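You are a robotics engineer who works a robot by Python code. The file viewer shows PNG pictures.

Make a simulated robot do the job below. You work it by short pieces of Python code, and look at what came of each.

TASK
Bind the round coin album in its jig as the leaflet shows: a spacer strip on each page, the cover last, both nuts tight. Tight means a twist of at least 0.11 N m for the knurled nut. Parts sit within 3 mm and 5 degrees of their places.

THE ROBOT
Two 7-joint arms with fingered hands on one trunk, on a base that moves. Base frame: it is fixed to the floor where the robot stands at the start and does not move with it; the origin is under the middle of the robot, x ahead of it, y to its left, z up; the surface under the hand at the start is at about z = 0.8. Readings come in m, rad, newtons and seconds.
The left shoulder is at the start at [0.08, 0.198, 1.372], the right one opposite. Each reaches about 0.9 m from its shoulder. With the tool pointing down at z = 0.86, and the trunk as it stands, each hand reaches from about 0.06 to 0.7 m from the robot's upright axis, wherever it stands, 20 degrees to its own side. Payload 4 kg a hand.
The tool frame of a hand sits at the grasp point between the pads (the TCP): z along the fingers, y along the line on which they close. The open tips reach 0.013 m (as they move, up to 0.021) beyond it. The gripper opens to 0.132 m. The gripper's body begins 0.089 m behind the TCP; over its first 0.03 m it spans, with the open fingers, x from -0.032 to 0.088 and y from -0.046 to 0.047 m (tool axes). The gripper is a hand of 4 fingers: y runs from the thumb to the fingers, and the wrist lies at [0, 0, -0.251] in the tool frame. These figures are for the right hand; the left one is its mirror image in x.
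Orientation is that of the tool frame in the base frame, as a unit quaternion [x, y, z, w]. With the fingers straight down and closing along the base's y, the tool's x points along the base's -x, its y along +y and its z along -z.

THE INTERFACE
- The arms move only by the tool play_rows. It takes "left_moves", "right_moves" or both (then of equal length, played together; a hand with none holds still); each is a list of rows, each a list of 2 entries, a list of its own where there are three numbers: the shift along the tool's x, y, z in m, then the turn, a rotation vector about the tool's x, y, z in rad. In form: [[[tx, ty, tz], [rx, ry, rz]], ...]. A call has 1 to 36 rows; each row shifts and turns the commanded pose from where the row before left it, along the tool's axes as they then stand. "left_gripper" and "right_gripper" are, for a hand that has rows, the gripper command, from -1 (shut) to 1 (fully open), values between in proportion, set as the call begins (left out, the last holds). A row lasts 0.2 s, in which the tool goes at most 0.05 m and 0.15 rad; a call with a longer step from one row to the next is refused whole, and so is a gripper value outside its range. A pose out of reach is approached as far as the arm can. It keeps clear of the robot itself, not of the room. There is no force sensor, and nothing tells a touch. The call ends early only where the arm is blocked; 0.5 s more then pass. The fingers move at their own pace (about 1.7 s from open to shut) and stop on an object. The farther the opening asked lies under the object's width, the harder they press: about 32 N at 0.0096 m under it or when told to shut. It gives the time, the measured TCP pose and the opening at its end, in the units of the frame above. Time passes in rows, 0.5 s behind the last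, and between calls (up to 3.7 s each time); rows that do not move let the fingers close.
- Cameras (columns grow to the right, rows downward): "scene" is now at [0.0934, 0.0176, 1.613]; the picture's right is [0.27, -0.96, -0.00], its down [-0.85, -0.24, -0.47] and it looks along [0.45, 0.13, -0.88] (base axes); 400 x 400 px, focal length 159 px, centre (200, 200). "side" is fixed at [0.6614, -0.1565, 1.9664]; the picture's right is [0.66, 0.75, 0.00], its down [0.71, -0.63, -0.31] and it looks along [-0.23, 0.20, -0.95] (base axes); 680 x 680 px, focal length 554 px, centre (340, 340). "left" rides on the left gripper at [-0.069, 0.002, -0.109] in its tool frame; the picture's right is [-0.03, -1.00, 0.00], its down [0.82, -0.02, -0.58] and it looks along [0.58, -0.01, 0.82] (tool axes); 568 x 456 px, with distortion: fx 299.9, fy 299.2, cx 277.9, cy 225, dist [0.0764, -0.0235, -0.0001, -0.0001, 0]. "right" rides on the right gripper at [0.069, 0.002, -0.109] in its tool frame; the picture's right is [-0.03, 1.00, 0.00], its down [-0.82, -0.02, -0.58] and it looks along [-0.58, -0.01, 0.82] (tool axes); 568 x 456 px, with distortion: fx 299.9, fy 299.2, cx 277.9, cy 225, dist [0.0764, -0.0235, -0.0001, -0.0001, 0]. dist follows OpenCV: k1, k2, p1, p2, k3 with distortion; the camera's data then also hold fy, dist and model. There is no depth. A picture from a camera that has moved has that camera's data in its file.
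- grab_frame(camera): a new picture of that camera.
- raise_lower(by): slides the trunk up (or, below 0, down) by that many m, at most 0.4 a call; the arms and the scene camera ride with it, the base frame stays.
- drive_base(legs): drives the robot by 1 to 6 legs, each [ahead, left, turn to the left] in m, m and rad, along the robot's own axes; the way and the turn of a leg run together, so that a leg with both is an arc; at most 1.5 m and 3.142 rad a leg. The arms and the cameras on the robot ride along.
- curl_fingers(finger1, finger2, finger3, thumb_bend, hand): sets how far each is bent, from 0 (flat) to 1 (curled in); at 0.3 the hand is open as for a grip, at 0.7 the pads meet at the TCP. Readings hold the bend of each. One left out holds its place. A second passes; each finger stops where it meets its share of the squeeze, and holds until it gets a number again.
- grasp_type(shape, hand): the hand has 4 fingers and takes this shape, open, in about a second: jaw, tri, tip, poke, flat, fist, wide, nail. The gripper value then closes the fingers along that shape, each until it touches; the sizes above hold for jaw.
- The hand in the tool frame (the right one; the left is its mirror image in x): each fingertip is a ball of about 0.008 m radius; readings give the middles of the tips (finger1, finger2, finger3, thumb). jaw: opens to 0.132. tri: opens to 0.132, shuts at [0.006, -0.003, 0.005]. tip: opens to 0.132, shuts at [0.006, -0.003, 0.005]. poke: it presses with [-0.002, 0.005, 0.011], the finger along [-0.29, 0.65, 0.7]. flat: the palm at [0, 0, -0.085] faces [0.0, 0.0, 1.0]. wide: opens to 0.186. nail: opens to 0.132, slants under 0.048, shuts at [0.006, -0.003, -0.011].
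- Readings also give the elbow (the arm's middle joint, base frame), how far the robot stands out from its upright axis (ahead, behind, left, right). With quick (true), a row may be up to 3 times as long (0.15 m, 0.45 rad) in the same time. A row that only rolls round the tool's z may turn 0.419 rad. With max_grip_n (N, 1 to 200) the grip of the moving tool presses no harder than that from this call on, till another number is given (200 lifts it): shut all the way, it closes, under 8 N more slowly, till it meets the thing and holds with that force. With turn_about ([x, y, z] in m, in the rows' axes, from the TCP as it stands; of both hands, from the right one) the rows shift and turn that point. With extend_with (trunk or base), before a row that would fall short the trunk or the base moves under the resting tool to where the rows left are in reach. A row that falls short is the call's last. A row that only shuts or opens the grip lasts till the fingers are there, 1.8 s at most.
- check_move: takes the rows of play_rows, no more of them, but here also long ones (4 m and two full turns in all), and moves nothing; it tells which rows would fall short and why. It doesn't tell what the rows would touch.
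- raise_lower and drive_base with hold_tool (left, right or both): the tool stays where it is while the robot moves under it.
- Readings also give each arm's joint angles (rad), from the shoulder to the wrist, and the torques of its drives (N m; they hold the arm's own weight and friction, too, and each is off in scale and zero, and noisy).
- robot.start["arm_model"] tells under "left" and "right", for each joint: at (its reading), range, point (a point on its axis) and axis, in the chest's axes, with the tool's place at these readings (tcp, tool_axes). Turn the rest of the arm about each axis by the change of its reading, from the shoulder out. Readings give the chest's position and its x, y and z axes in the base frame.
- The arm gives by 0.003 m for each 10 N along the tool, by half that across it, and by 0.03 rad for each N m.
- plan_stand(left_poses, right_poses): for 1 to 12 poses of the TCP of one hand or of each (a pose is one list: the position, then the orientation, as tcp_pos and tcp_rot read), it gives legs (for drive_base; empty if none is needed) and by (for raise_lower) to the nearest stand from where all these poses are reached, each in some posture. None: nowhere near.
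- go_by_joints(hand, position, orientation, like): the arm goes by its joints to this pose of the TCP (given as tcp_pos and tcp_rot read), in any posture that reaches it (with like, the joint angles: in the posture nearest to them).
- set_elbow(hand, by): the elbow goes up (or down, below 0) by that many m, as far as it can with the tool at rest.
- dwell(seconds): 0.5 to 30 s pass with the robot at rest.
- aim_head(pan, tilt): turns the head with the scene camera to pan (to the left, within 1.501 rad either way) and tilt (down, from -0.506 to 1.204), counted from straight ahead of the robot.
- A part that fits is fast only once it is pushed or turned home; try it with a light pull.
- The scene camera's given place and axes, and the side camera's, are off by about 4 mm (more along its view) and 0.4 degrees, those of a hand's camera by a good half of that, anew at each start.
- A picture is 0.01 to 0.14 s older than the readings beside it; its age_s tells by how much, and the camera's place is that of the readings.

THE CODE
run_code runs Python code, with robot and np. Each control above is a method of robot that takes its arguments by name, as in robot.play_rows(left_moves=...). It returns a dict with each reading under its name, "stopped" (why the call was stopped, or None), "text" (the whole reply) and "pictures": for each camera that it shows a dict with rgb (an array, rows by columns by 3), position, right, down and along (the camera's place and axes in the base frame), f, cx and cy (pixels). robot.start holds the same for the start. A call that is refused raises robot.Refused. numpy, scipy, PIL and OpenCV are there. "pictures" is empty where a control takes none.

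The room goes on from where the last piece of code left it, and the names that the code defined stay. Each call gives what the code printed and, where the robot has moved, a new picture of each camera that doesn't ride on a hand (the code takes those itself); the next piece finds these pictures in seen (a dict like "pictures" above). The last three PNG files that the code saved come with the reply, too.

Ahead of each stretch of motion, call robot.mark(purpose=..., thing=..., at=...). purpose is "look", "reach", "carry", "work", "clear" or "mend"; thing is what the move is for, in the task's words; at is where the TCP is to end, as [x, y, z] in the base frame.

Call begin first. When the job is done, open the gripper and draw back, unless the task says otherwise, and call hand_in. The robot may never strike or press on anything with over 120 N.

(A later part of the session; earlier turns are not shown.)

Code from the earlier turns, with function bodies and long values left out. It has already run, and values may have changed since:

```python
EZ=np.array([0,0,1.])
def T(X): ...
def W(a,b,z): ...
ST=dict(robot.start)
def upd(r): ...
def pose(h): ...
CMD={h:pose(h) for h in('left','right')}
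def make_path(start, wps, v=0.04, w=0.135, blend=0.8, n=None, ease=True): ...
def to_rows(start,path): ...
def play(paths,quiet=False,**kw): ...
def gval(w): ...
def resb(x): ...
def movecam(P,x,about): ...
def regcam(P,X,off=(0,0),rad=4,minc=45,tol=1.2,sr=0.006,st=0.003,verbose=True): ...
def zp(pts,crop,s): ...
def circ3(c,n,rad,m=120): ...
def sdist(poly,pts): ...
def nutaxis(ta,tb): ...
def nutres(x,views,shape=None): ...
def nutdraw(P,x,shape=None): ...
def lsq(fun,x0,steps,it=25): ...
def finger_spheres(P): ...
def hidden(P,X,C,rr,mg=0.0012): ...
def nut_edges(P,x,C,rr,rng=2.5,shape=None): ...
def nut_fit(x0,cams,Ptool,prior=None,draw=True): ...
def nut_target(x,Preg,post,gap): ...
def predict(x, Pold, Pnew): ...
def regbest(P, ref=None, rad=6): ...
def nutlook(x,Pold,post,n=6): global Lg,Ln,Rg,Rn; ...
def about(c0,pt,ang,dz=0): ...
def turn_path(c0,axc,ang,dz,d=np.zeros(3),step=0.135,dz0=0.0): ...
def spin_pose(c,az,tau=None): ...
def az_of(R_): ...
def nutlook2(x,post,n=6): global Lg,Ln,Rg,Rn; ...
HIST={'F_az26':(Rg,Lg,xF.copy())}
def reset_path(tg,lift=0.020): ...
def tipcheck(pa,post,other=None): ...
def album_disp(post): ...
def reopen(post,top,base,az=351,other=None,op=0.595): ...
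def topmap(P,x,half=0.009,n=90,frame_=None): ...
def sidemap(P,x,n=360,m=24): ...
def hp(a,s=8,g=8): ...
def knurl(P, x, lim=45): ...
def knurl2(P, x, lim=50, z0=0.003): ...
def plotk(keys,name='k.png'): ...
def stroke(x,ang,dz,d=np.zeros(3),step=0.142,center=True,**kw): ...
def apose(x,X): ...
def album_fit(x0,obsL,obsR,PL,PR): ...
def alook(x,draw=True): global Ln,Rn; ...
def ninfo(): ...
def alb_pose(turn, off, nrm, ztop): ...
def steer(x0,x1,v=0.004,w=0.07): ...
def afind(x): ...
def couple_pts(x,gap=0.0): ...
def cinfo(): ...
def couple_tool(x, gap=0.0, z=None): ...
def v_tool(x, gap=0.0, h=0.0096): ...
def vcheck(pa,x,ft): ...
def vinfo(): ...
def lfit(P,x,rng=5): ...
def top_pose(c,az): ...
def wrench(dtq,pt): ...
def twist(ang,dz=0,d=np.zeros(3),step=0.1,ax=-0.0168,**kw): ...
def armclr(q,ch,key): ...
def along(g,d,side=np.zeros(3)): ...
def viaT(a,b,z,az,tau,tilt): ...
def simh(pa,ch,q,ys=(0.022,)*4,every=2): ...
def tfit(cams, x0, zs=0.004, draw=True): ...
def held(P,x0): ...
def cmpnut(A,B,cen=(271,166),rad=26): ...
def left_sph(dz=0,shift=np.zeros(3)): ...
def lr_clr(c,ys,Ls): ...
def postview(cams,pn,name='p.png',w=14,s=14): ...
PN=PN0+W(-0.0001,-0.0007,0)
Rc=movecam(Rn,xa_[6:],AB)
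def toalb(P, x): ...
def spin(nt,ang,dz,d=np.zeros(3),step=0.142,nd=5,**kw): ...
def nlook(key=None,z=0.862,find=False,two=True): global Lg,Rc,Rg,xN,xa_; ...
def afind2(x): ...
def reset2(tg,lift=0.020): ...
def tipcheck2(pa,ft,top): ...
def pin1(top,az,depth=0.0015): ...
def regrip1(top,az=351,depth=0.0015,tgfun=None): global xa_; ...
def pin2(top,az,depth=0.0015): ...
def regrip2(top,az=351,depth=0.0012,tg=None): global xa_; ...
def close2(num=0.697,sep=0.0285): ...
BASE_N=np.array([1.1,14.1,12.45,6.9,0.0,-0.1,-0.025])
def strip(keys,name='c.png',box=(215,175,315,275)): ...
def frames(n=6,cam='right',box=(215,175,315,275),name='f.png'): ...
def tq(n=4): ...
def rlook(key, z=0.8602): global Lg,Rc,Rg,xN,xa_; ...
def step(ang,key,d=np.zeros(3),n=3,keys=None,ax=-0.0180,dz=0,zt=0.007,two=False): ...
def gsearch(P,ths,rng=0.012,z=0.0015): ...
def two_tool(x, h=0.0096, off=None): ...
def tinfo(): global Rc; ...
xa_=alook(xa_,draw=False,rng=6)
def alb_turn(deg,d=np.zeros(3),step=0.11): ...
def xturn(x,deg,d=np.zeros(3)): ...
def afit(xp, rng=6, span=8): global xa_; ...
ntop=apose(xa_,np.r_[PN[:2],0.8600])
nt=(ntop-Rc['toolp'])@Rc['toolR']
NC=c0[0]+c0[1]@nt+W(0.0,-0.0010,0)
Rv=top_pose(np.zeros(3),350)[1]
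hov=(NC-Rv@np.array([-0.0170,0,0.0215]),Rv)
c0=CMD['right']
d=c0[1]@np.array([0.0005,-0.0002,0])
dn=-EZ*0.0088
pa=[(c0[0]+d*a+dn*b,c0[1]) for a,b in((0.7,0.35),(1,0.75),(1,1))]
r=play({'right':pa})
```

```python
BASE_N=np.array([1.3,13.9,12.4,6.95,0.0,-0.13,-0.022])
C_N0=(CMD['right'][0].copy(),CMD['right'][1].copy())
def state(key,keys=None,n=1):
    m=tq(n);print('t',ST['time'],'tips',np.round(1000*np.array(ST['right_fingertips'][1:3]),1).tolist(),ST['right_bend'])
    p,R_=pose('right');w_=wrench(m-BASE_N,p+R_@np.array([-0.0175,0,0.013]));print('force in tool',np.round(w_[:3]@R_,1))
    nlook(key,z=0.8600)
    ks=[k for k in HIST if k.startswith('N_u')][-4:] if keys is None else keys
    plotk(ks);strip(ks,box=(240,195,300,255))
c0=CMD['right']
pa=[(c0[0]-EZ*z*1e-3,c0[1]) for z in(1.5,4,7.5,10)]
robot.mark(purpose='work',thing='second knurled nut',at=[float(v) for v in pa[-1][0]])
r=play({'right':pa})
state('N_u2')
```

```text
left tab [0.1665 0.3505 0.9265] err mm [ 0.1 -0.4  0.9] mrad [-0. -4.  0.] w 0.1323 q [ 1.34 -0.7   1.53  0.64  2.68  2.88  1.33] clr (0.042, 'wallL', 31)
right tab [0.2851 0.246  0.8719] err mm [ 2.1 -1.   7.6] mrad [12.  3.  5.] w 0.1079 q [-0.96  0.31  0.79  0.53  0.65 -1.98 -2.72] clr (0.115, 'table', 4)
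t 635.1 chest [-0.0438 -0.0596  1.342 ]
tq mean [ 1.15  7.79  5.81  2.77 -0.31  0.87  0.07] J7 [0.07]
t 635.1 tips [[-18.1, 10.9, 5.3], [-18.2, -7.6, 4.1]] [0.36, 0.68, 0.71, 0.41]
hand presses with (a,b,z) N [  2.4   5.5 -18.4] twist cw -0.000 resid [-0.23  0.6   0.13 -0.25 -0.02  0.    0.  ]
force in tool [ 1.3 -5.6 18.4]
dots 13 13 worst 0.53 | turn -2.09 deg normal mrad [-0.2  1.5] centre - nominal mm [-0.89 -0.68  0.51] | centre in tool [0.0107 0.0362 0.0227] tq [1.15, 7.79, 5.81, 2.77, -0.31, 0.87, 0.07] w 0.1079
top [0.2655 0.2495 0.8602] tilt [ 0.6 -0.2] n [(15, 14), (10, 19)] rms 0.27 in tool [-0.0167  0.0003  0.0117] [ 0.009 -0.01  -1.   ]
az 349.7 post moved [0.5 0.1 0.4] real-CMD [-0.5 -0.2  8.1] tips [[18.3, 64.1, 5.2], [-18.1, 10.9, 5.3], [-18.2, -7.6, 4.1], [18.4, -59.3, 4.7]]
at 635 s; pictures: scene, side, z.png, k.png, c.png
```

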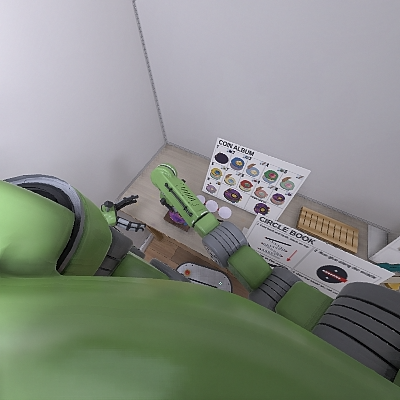

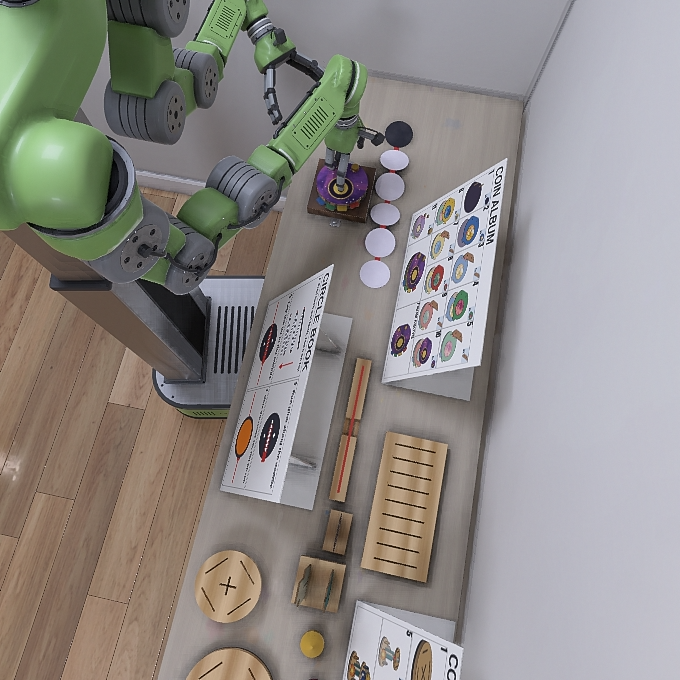

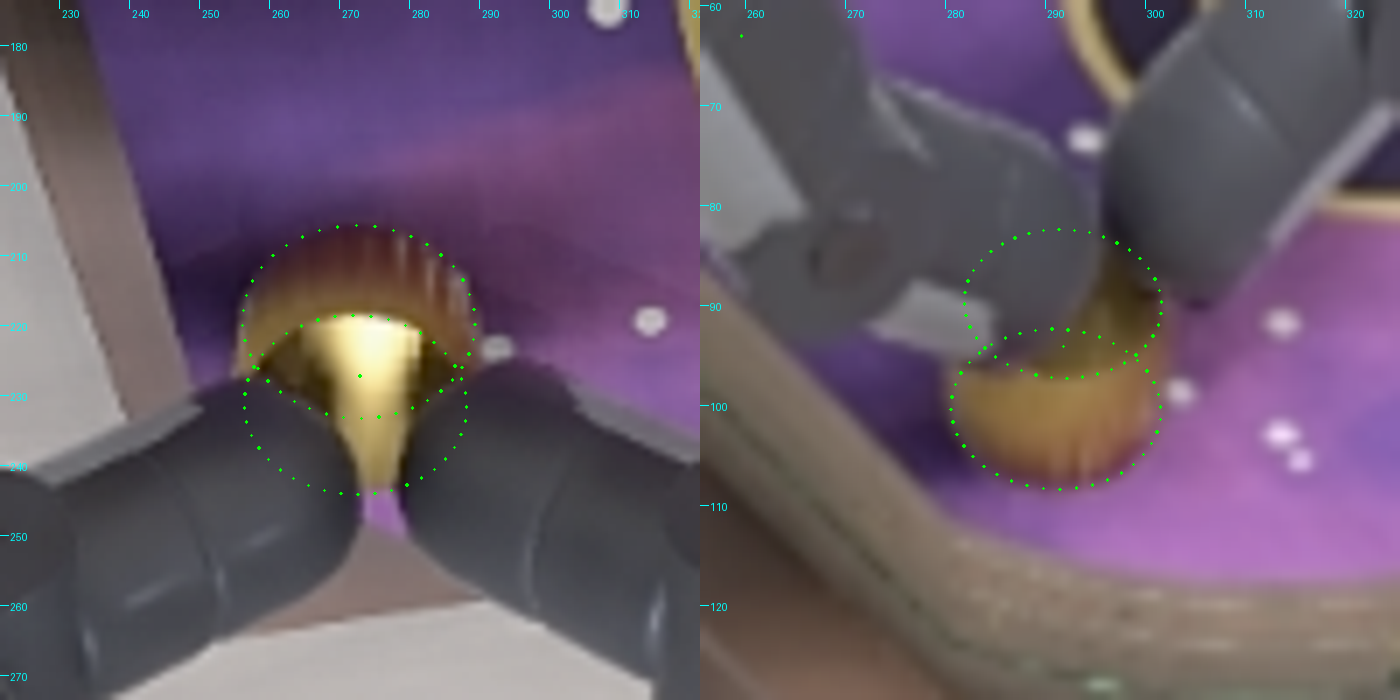

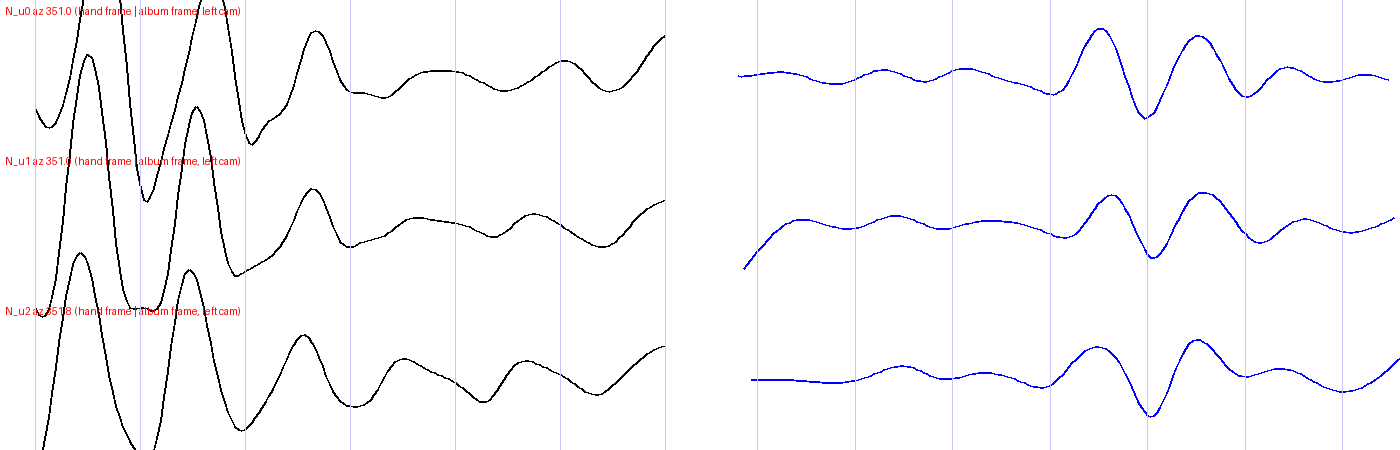

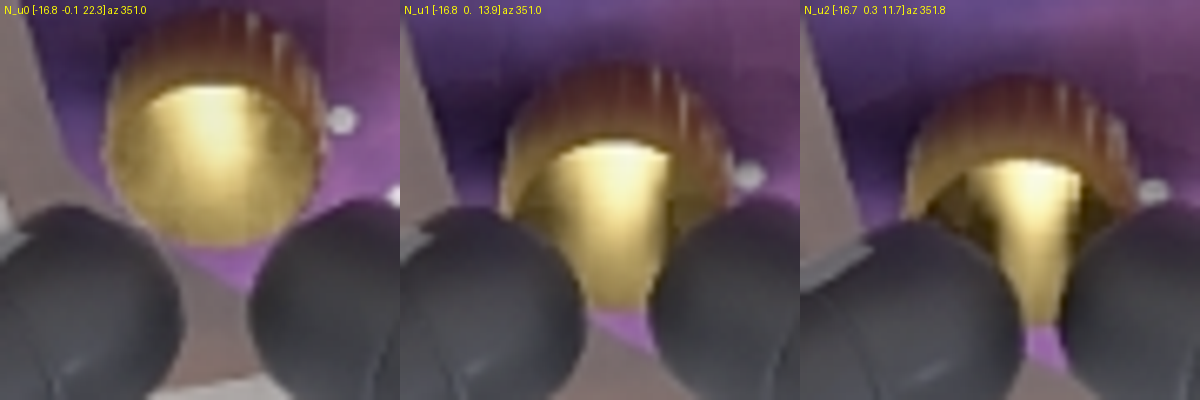

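```python
c0=CMD['right']
pa=[(c0[0]+EZ*z*1e-3,c0[1]) for z in(4,9,11.5)]
robot.mark(purpose='mend',thing='second knurled nut',at=[float(v) for v in pa[-1][0]])
r=play({'right':pa})
r=upd(robot.curl_fingers(finger2=0.690,finger3=0.690,hand='right'))
state('N_u3')
```

```text
left tab [0.1658 0.3498 0.9273] err mm [-0.6 -1.2  1.7] mrad [-0. -4.  0.] w 0.1323 q [ 1.34 -0.71  1.54  0.64  2.68  2.88  1.33] clr (0.041, 'wallL', 31)
right tab [0.2851 0.2459 0.874 ] err mm [ 2.  -1.  -1.8] mrad [7. 6. 9.] w 0.1079 q [-0.96  0.3   0.82  0.53  0.66 -2.   -2.7 ] clr (0.119, 'table', 4)
t 636.3 chest [-0.0424 -0.0572  1.3418]
tq mean [ 1.32 14.26 12.65  7.03 -0.03 -0.12 -0.01] J7 [-0.01]
t 637.6 tips [[-18.1, 8.7, 6.1], [-17.5, -10.2, 4.3]] [0.36, 0.7, 0.69, 0.41]
hand presses with (a,b,z) N [0.1 0.  0.4] twist cw 0.011 resid [-0.05  0.12  0.04 -0.06 -0.    0.    0.  ]
force in tool [ 0.1 -0.1 -0.4]
dots 11 13 worst 0.51 | turn -2.53 deg normal mrad [0.4 0.9] centre - nominal mm [ 0.58 -1.36 -0.16] | centre in tool [0.0107 0.0358 0.0253] tq [1.32, 14.26, 12.65, 7.03, -0.03, -0.12, -0.01] w 0.1079
top [0.2655 0.2495 0.8602] tilt [ 1.3 -1.2] n [(17, 16), (13, 19)] rms 0.28 in tool [-0.0166 -0.0001  0.0139] [ 0.029  0.015 -0.999]
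az 349.4 post moved [ 2.3 -0.4 -0.2] real-CMD [ 1.  -1.  -1.8] tips [[18.3, 64.1, 5.2], [-18.1, 8.7, 6.1], [-17.5, -10.2, 4.3], [18.4, -59.3, 4.7]]
at 638 s; pictures: scene, side, z.png, k.png, c.png
```

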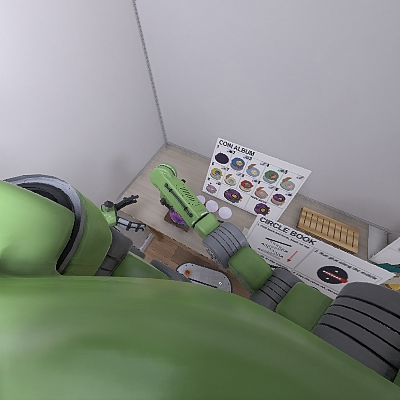

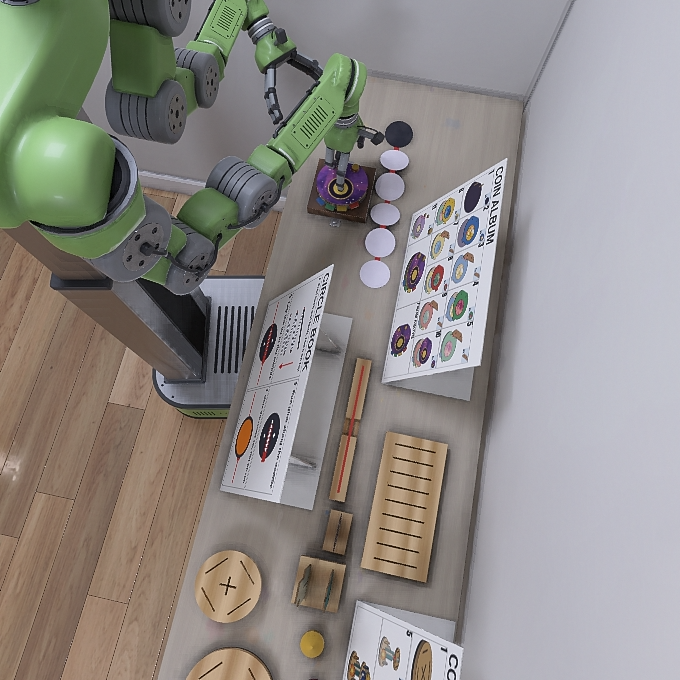

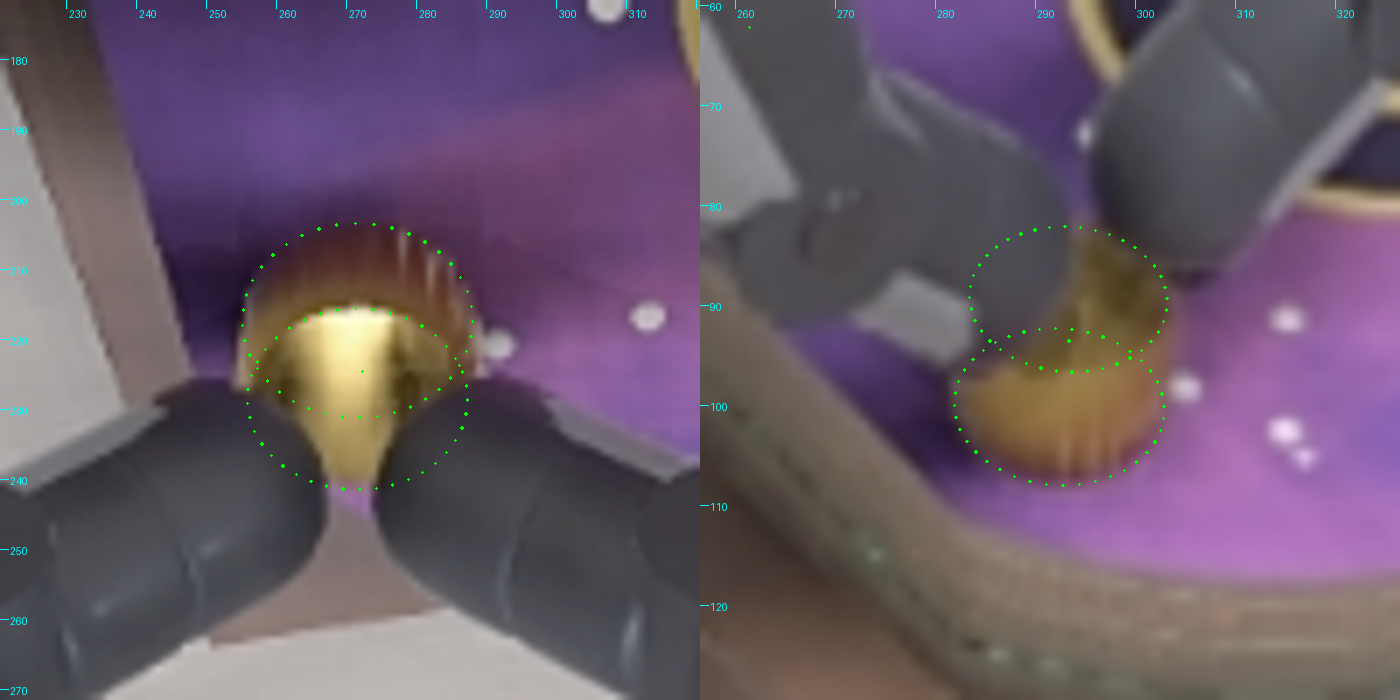

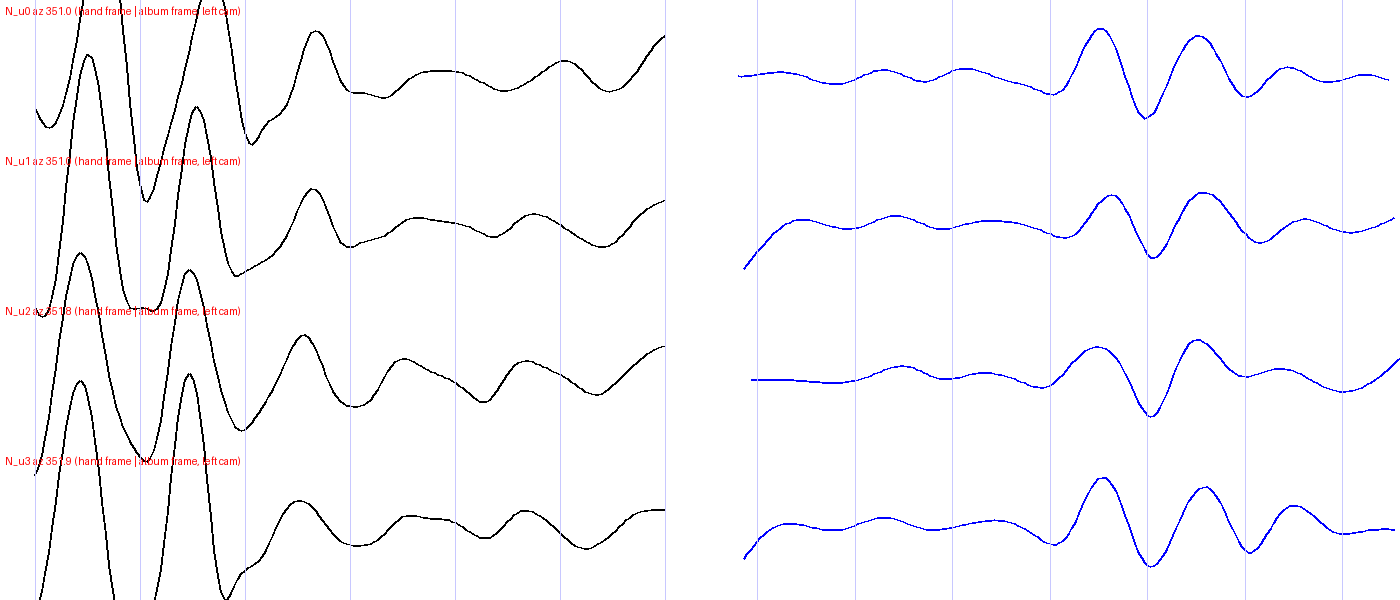

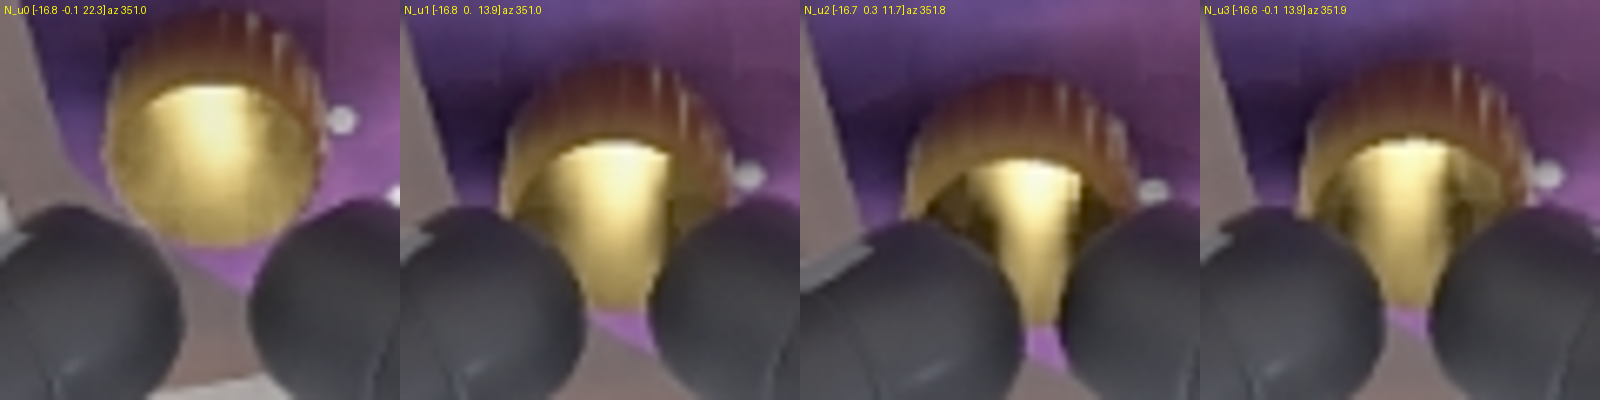

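```python
robot.mark(purpose='reach',thing='second knurled nut',at=[float(v) for v in CMD['right'][0]-EZ*0.003])
r=upd(robot.curl_fingers(finger2=0.662,finger3=0.662,hand='right'));print(ST['right_fingertips'][1:3],ST['right_bend'])
c0=CMD['right'];d=c0[1]@np.array([0.0004,0,0])
r=play({'right':[(c0[0]+d*t-EZ*0.0038*t,c0[1]) for t in(0.6,1)]})
state('N_u4')
```

```text
[[-0.017, 0.0142, 0.0043], [-0.0178, -0.0137, 0.0047]] [0.36, 0.66, 0.66, 0.41]
left tab [0.1661 0.3501 0.9268] err mm [-0.4 -0.8  1.2] mrad [ 1. -5. -3.] w 0.1323 q [ 1.34 -0.71  1.54  0.64  2.68  2.88  1.33] clr (0.04, 'wallL', 31)
right tab [0.285  0.2456 0.8706] err mm [ 1.6 -1.3 -1.4] mrad [6. 8. 9.] w 0.1079 q [-0.96  0.3   0.81  0.53  0.65 -1.99 -2.71] clr (0.116, 'table', 4)
t 639.2 chest [-0.0418 -0.0564  1.3429]
tq mean [ 1.07 14.63 12.54  7.01 -0.06 -0.08 -0.04] J7 [-0.04]
t 639.2 tips [[-17.0, 14.2, 4.3], [-18.4, -15.7, 5.7]] [0.36, 0.66, 0.66, 0.41]
hand presses with (a,b,z) N [0.3 0.4 0.1] twist cw -0.026 resid [-0.29  0.45 -0.06 -0.1  -0.02 -0.    0.  ]
force in tool [ 0.3 -0.4 -0.1]
dots 13 13 worst 0.57 | turn -2.50 deg normal mrad [-0.1  0.1] centre - nominal mm [ 0.4  -1.11  0.12] | centre in tool [0.0104 0.0356 0.0225] tq [1.07, 14.63, 12.54, 7.01, -0.06, -0.08, -0.04] w 0.1079
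top [0.2655 0.2494 0.8602] tilt [-0.2 -0.6] n [(31, 15), (25, 16)] rms 0.23 in tool [-0.0169 -0.0002  0.0111] [ 0.003  0.007 -1.   ]
az 349.5 post moved [ 2.1 -0.2  0.1] real-CMD [ 0.7 -1.  -0.5] tips [[18.3, 64.1, 5.2], [-17.0, 14.2, 4.3], [-18.4, -15.7, 5.7], [18.4, -59.3, 4.7]]
at 639 s; pictures: scene, side, z.png, k.png, c.png
```

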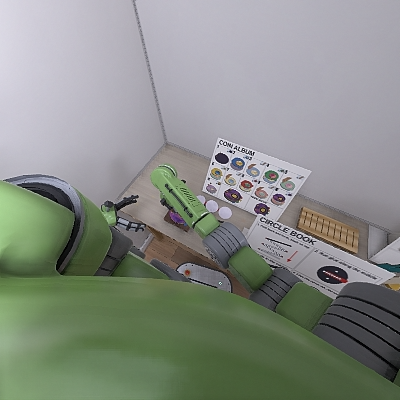

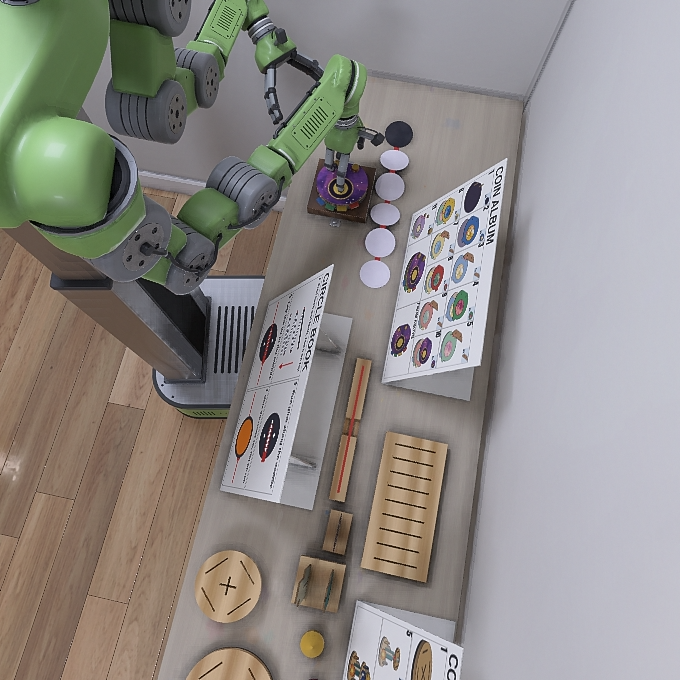

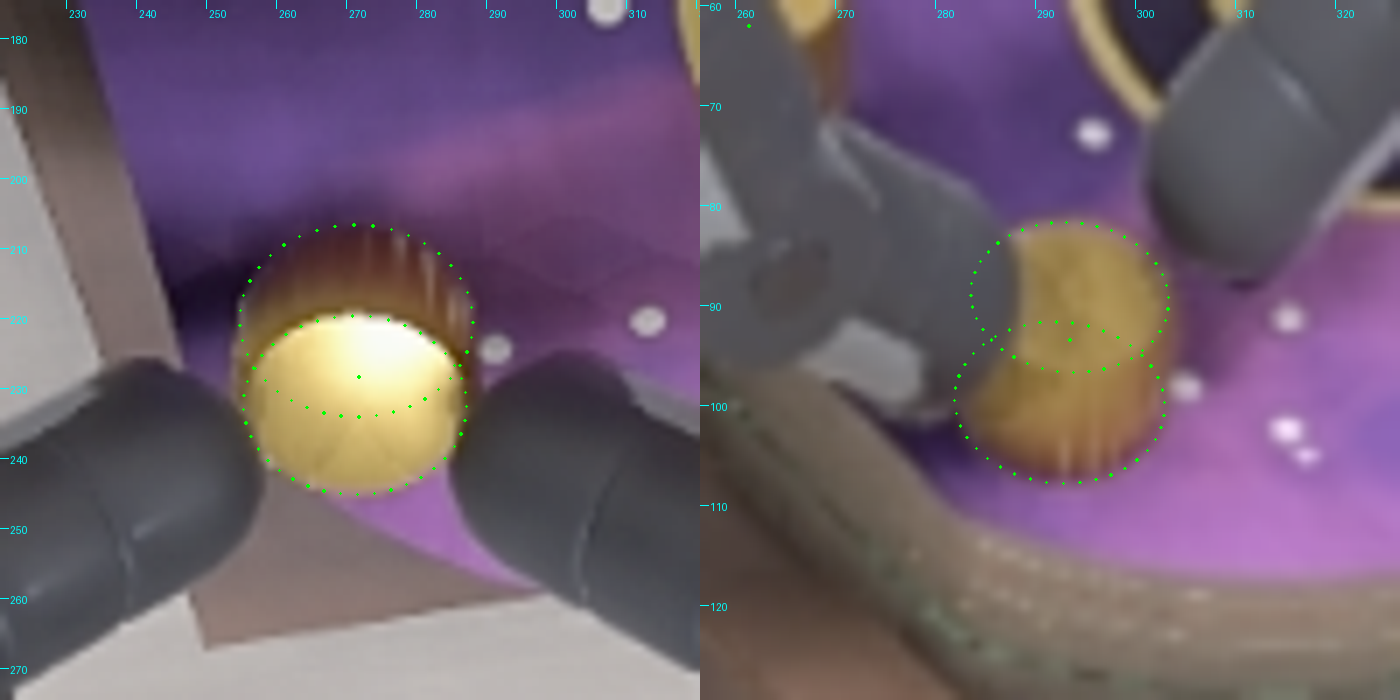

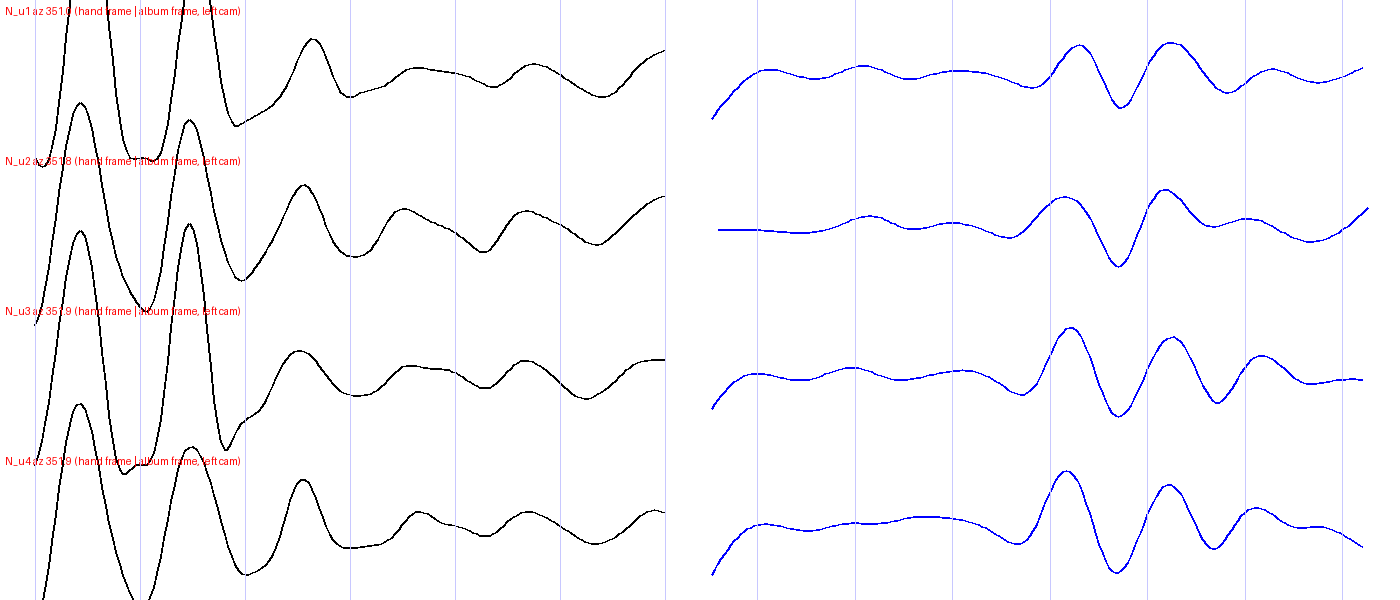

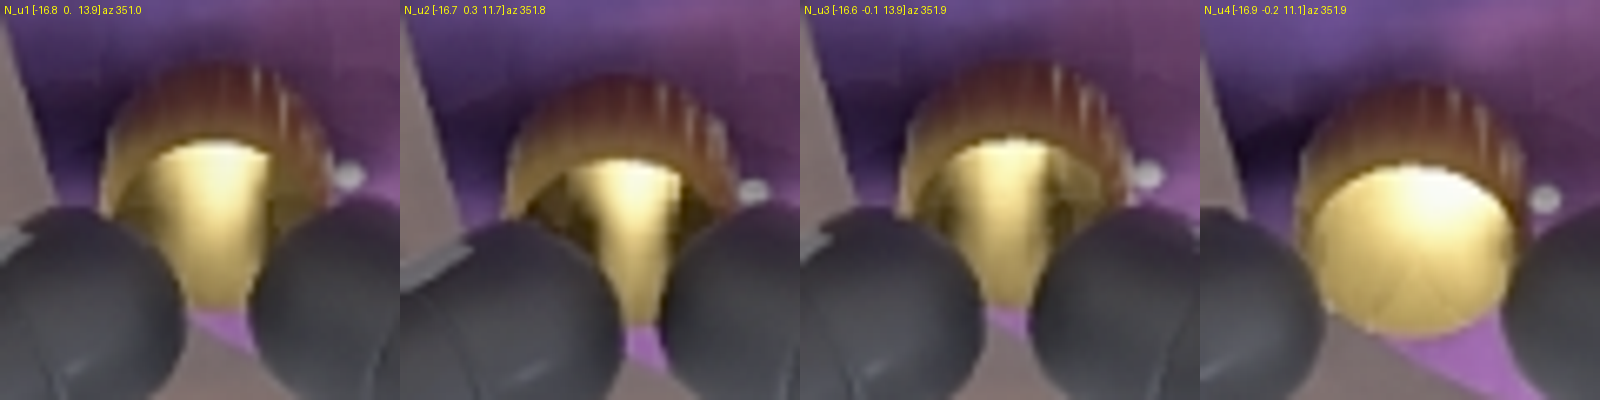

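```python
robot.mark(purpose='work',thing='second knurled nut',at=[float(v) for v in CMD['right'][0]])
r=upd(robot.curl_fingers(finger2=0.692,finger3=0.692,hand='right'));print(ST['time'],ST['right_fingertips'][1:3],ST['right_bend'])
state('N_u5')
```

```text
640.4 [[-0.0186, 0.0094, 0.0061], [-0.0184, -0.011, 0.0048]] [0.36, 0.69, 0.68, 0.41]
tq mean [ 1.04 13.88 11.68  6.35 -0.06  0.08 -0.01] J7 [-0.01]
t 640.4 tips [[-18.6, 9.4, 6.1], [-18.4, -11.0, 4.8]] [0.36, 0.69, 0.68, 0.41]
hand presses with (a,b,z) N [ 0.5  1.1 -2.4] twist cw -0.010 resid [-0.27  0.65  0.02 -0.21 -0.02 -0.    0.  ]
force in tool [ 0.3 -1.2  2.4]
dots 13 13 worst 0.52 | turn -2.64 deg normal mrad [0.8 5.9] centre - nominal mm [ 0.48 -1.07  0.19] | centre in tool [0.0104 0.0356 0.024 ] tq [1.04, 13.88, 11.68, 6.35, -0.06, 0.08, -0.01] w 0.1079
top [0.2654 0.2494 0.8603] tilt [ 0.9 -0.6] n [(16, 17), (10, 18)] rms 0.28 in tool [-0.017  -0.0003  0.0128] [ 0.021 -0.002 -1.   ]
az 349.4 post moved [ 2.3 -0.  -0. ] real-CMD [ 0.9 -1.   1.1] tips [[18.3, 64.1, 5.2], [-18.6, 9.4, 6.1], [-18.4, -11.0, 4.8], [18.4, -59.3, 4.7]]
at 640 s; pictures: scene, side, z.png, k.png, c.png
```

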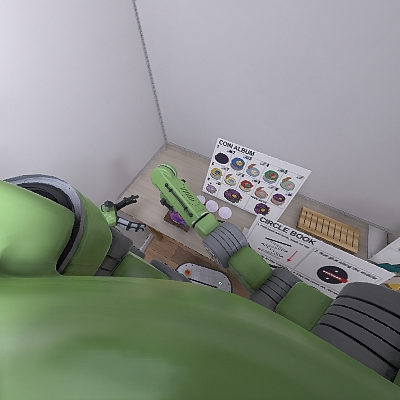

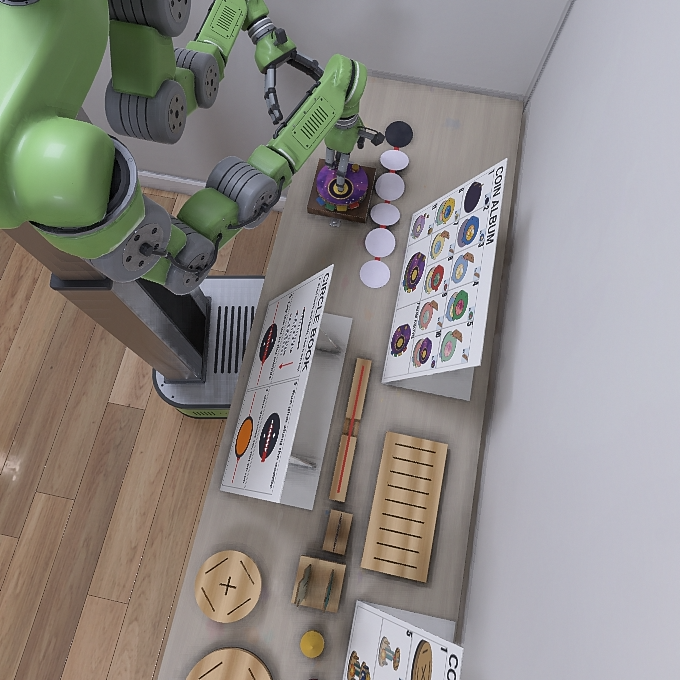

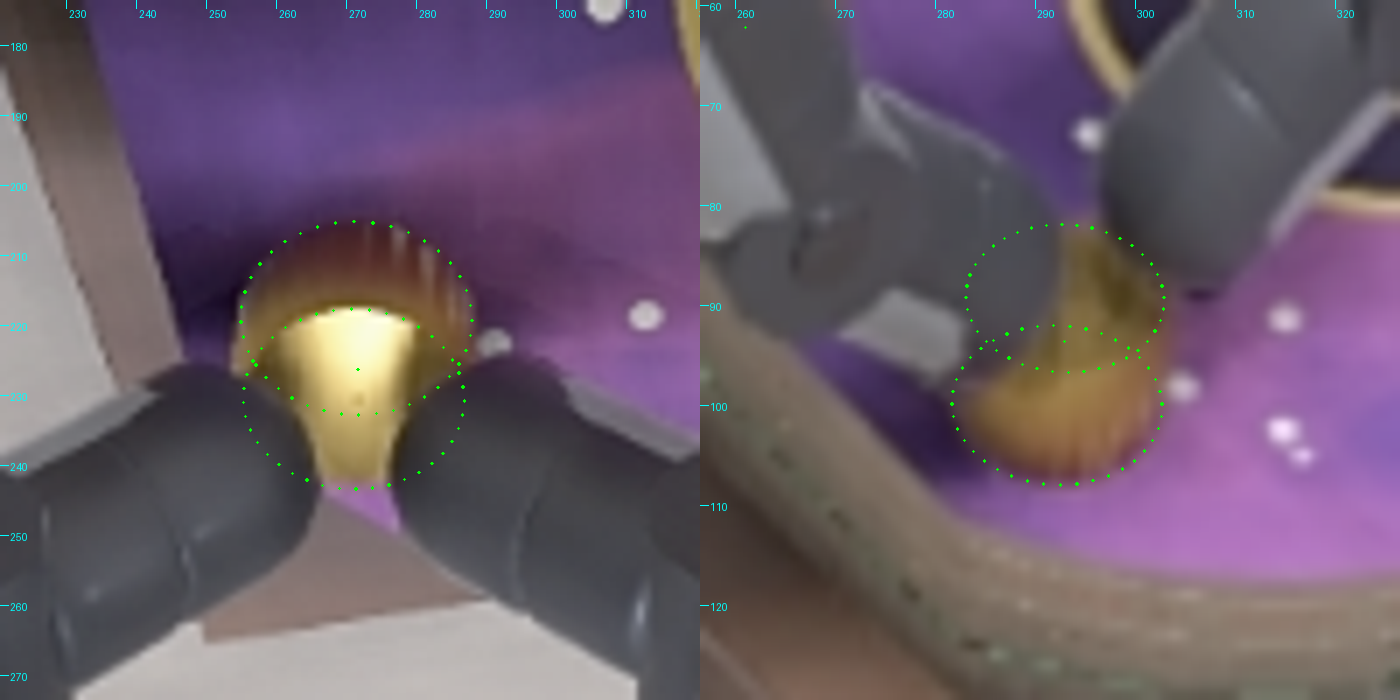

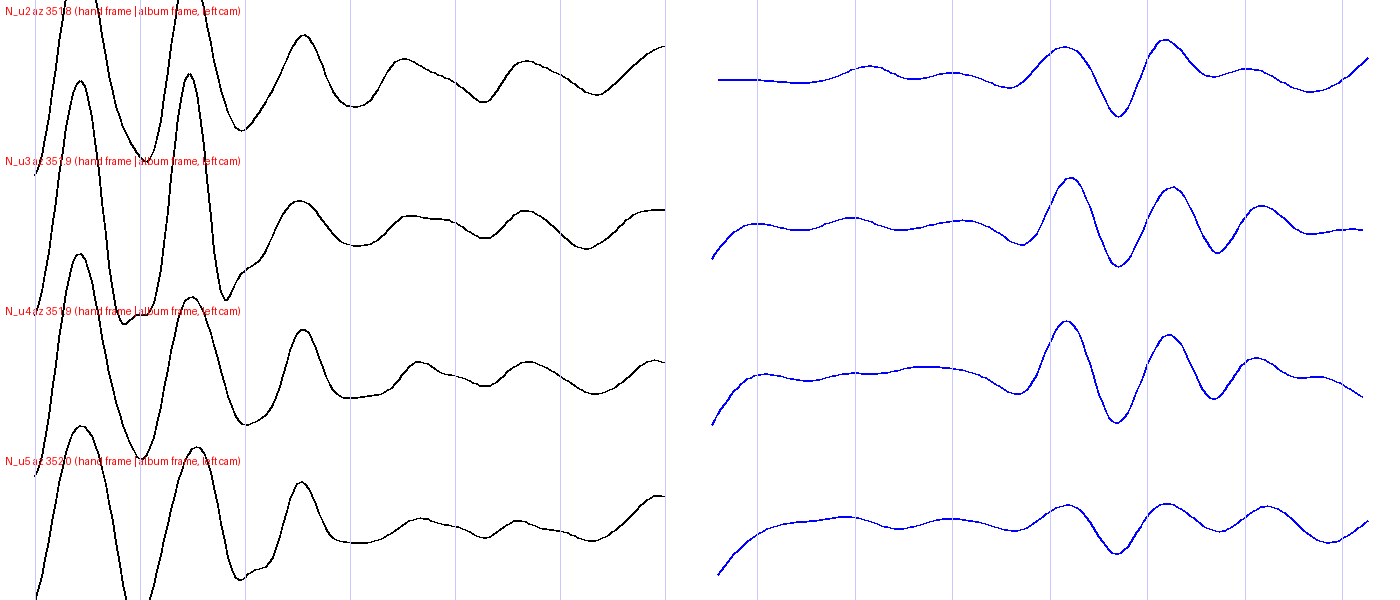

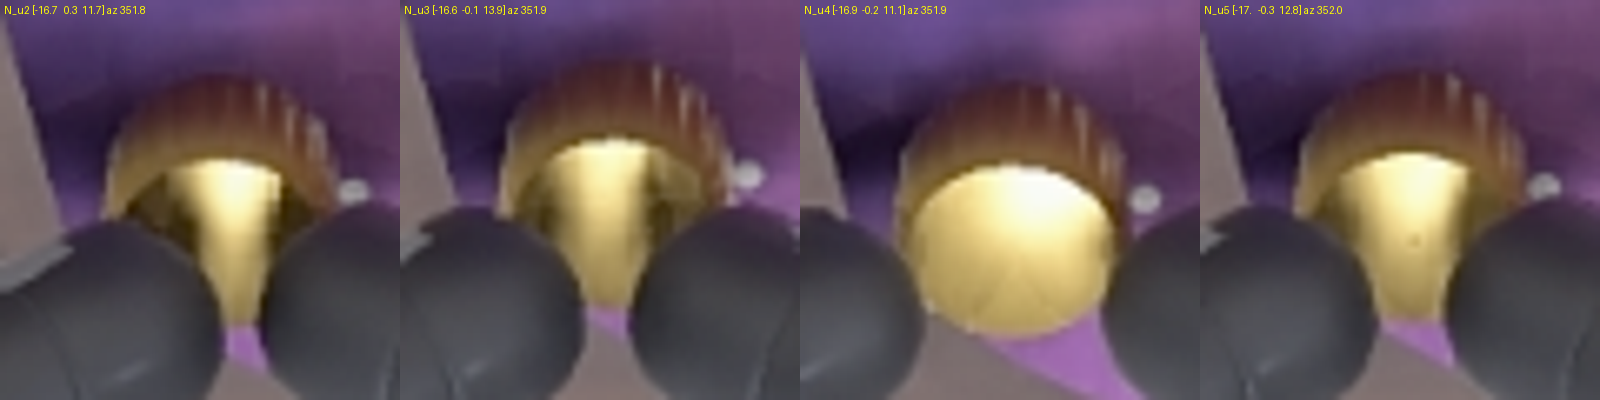

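```python
C_N0=(CMD['right'][0].copy(),CMD['right'][1].copy())
c0=CMD['right']
pa=[(c0[0]+W(-0.9*t*1e-3,-2.3*t*1e-3,-9*s*1e-3),c0[1]) for s,t in((0.2,0.15),(0.5,0.45),(0.8,0.8),(1,1))]
robot.mark(purpose='work',thing='second knurled nut',at=[float(v) for v in pa[-1][0]])
r=play({'right':pa})
state('N_u6')
```

```text
left tab [0.1656 0.3504 0.9263] err mm [-0.9 -0.5  0.7] mrad [-3. -4. -1.] w 0.1323 q [ 1.34 -0.71  1.53  0.64  2.68  2.88  1.33] clr (0.042, 'wallL', 31)
right tab [0.2854 0.2464 0.8725] err mm [2.9 1.8 9.5] mrad [20.  3.  7.] w 0.1079 q [-0.95  0.29  0.81  0.54  0.65 -1.99 -2.72] clr (0.117, 'table', 4)
t 641.6 chest [-0.043  -0.0591  1.3424]
tq mean [ 1.34  5.16  3.29  0.96 -0.27 -0.2  -0.06] J7 [-0.06]
t 641.6 tips [[-17.8, 11.0, 6.5], [-18.2, -9.8, 5.5]] [0.36, 0.68, 0.69, 0.41]
hand presses with (a,b,z) N [  0.1   0.7 -19.3] twist cw -0.044 resid [ 0.17  1.02 -0.17 -0.23  0.02 -0.   -0.  ]
force in tool [-0.1 -0.3 19.3]
dots 13 11 worst 0.52 | turn -2.87 deg normal mrad [2.1 3.3] centre - nominal mm [-0.21 -1.84  0.12] | centre in tool [0.0104 0.0356 0.0221] tq [1.34, 5.16, 3.29, 0.96, -0.27, -0.2, -0.06] w 0.1079
top [0.2656 0.2485 0.8596] tilt [-0.1 -3.9] n [(16, 7), (9, 18)] rms 0.38 in tool [-0.0164  0.0004  0.0119] [ 0.005  0.053 -0.999]
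az 349.5 post moved [ 1.8 -0.7  0. ] real-CMD [1.  0.4 8.4] tips [[18.3, 64.1, 5.2], [-17.8, 11.0, 6.5], [-18.2, -9.8, 5.5], [18.4, -59.3, 4.7]]
at 643 s; pictures: scene, side, z.png, k.png, c.png
```

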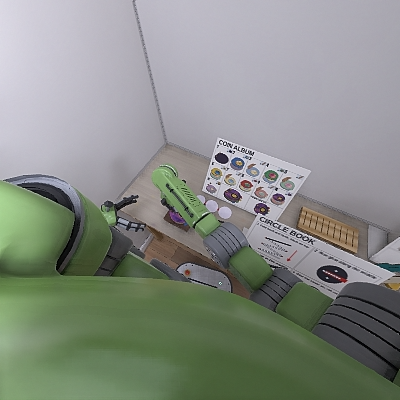

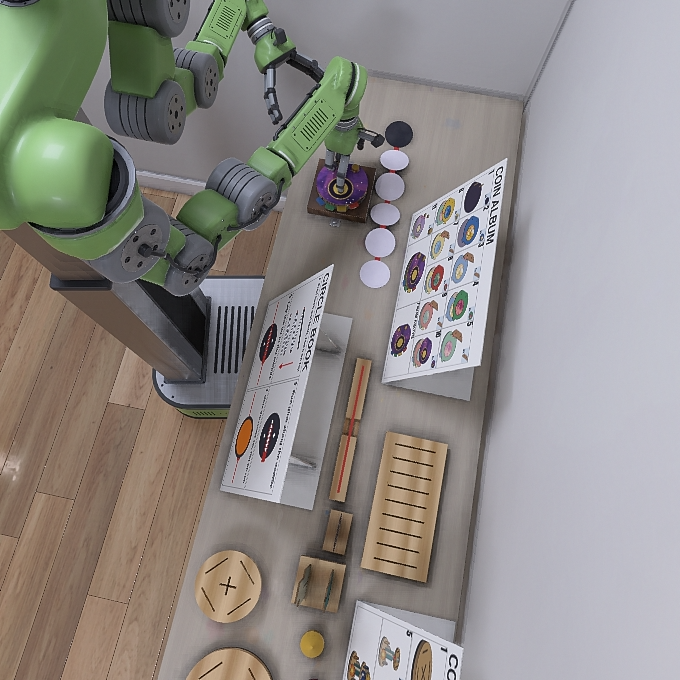

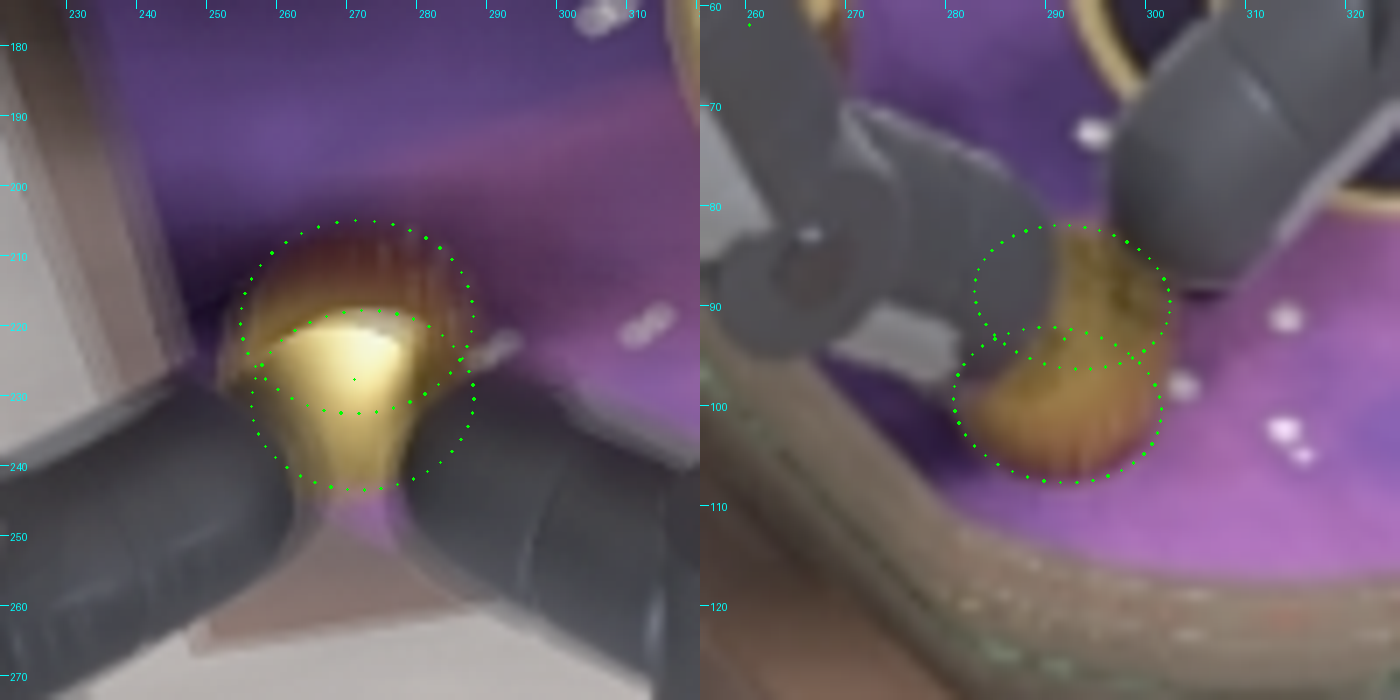

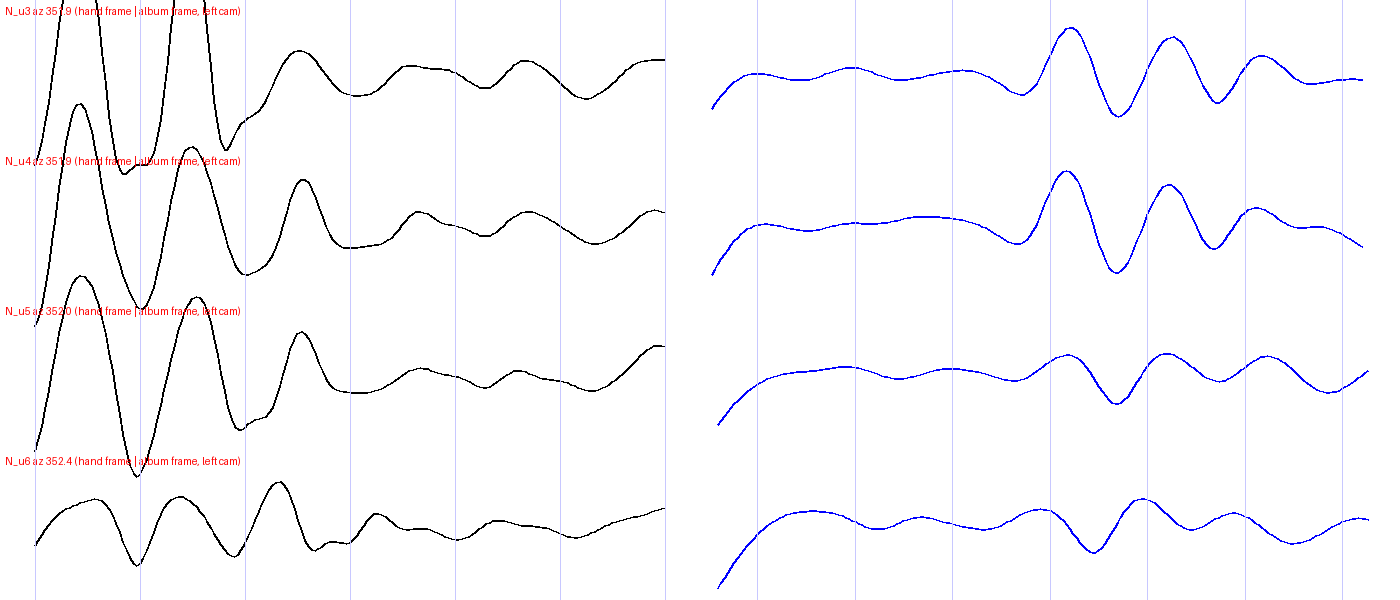

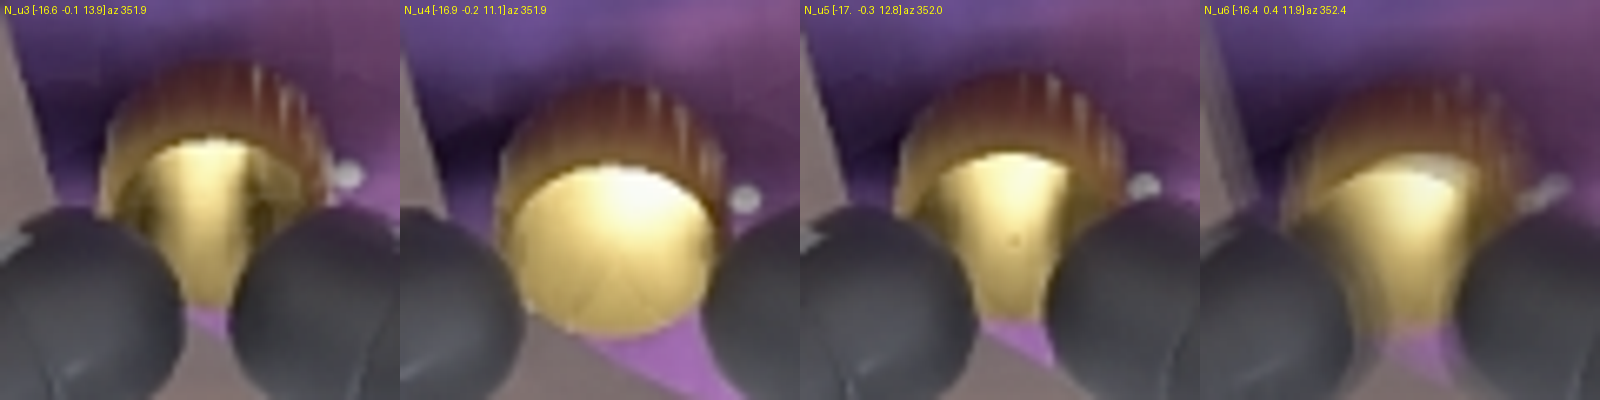

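```python
frames(4)
```

```text
at 643 s; pictures: f.png
```

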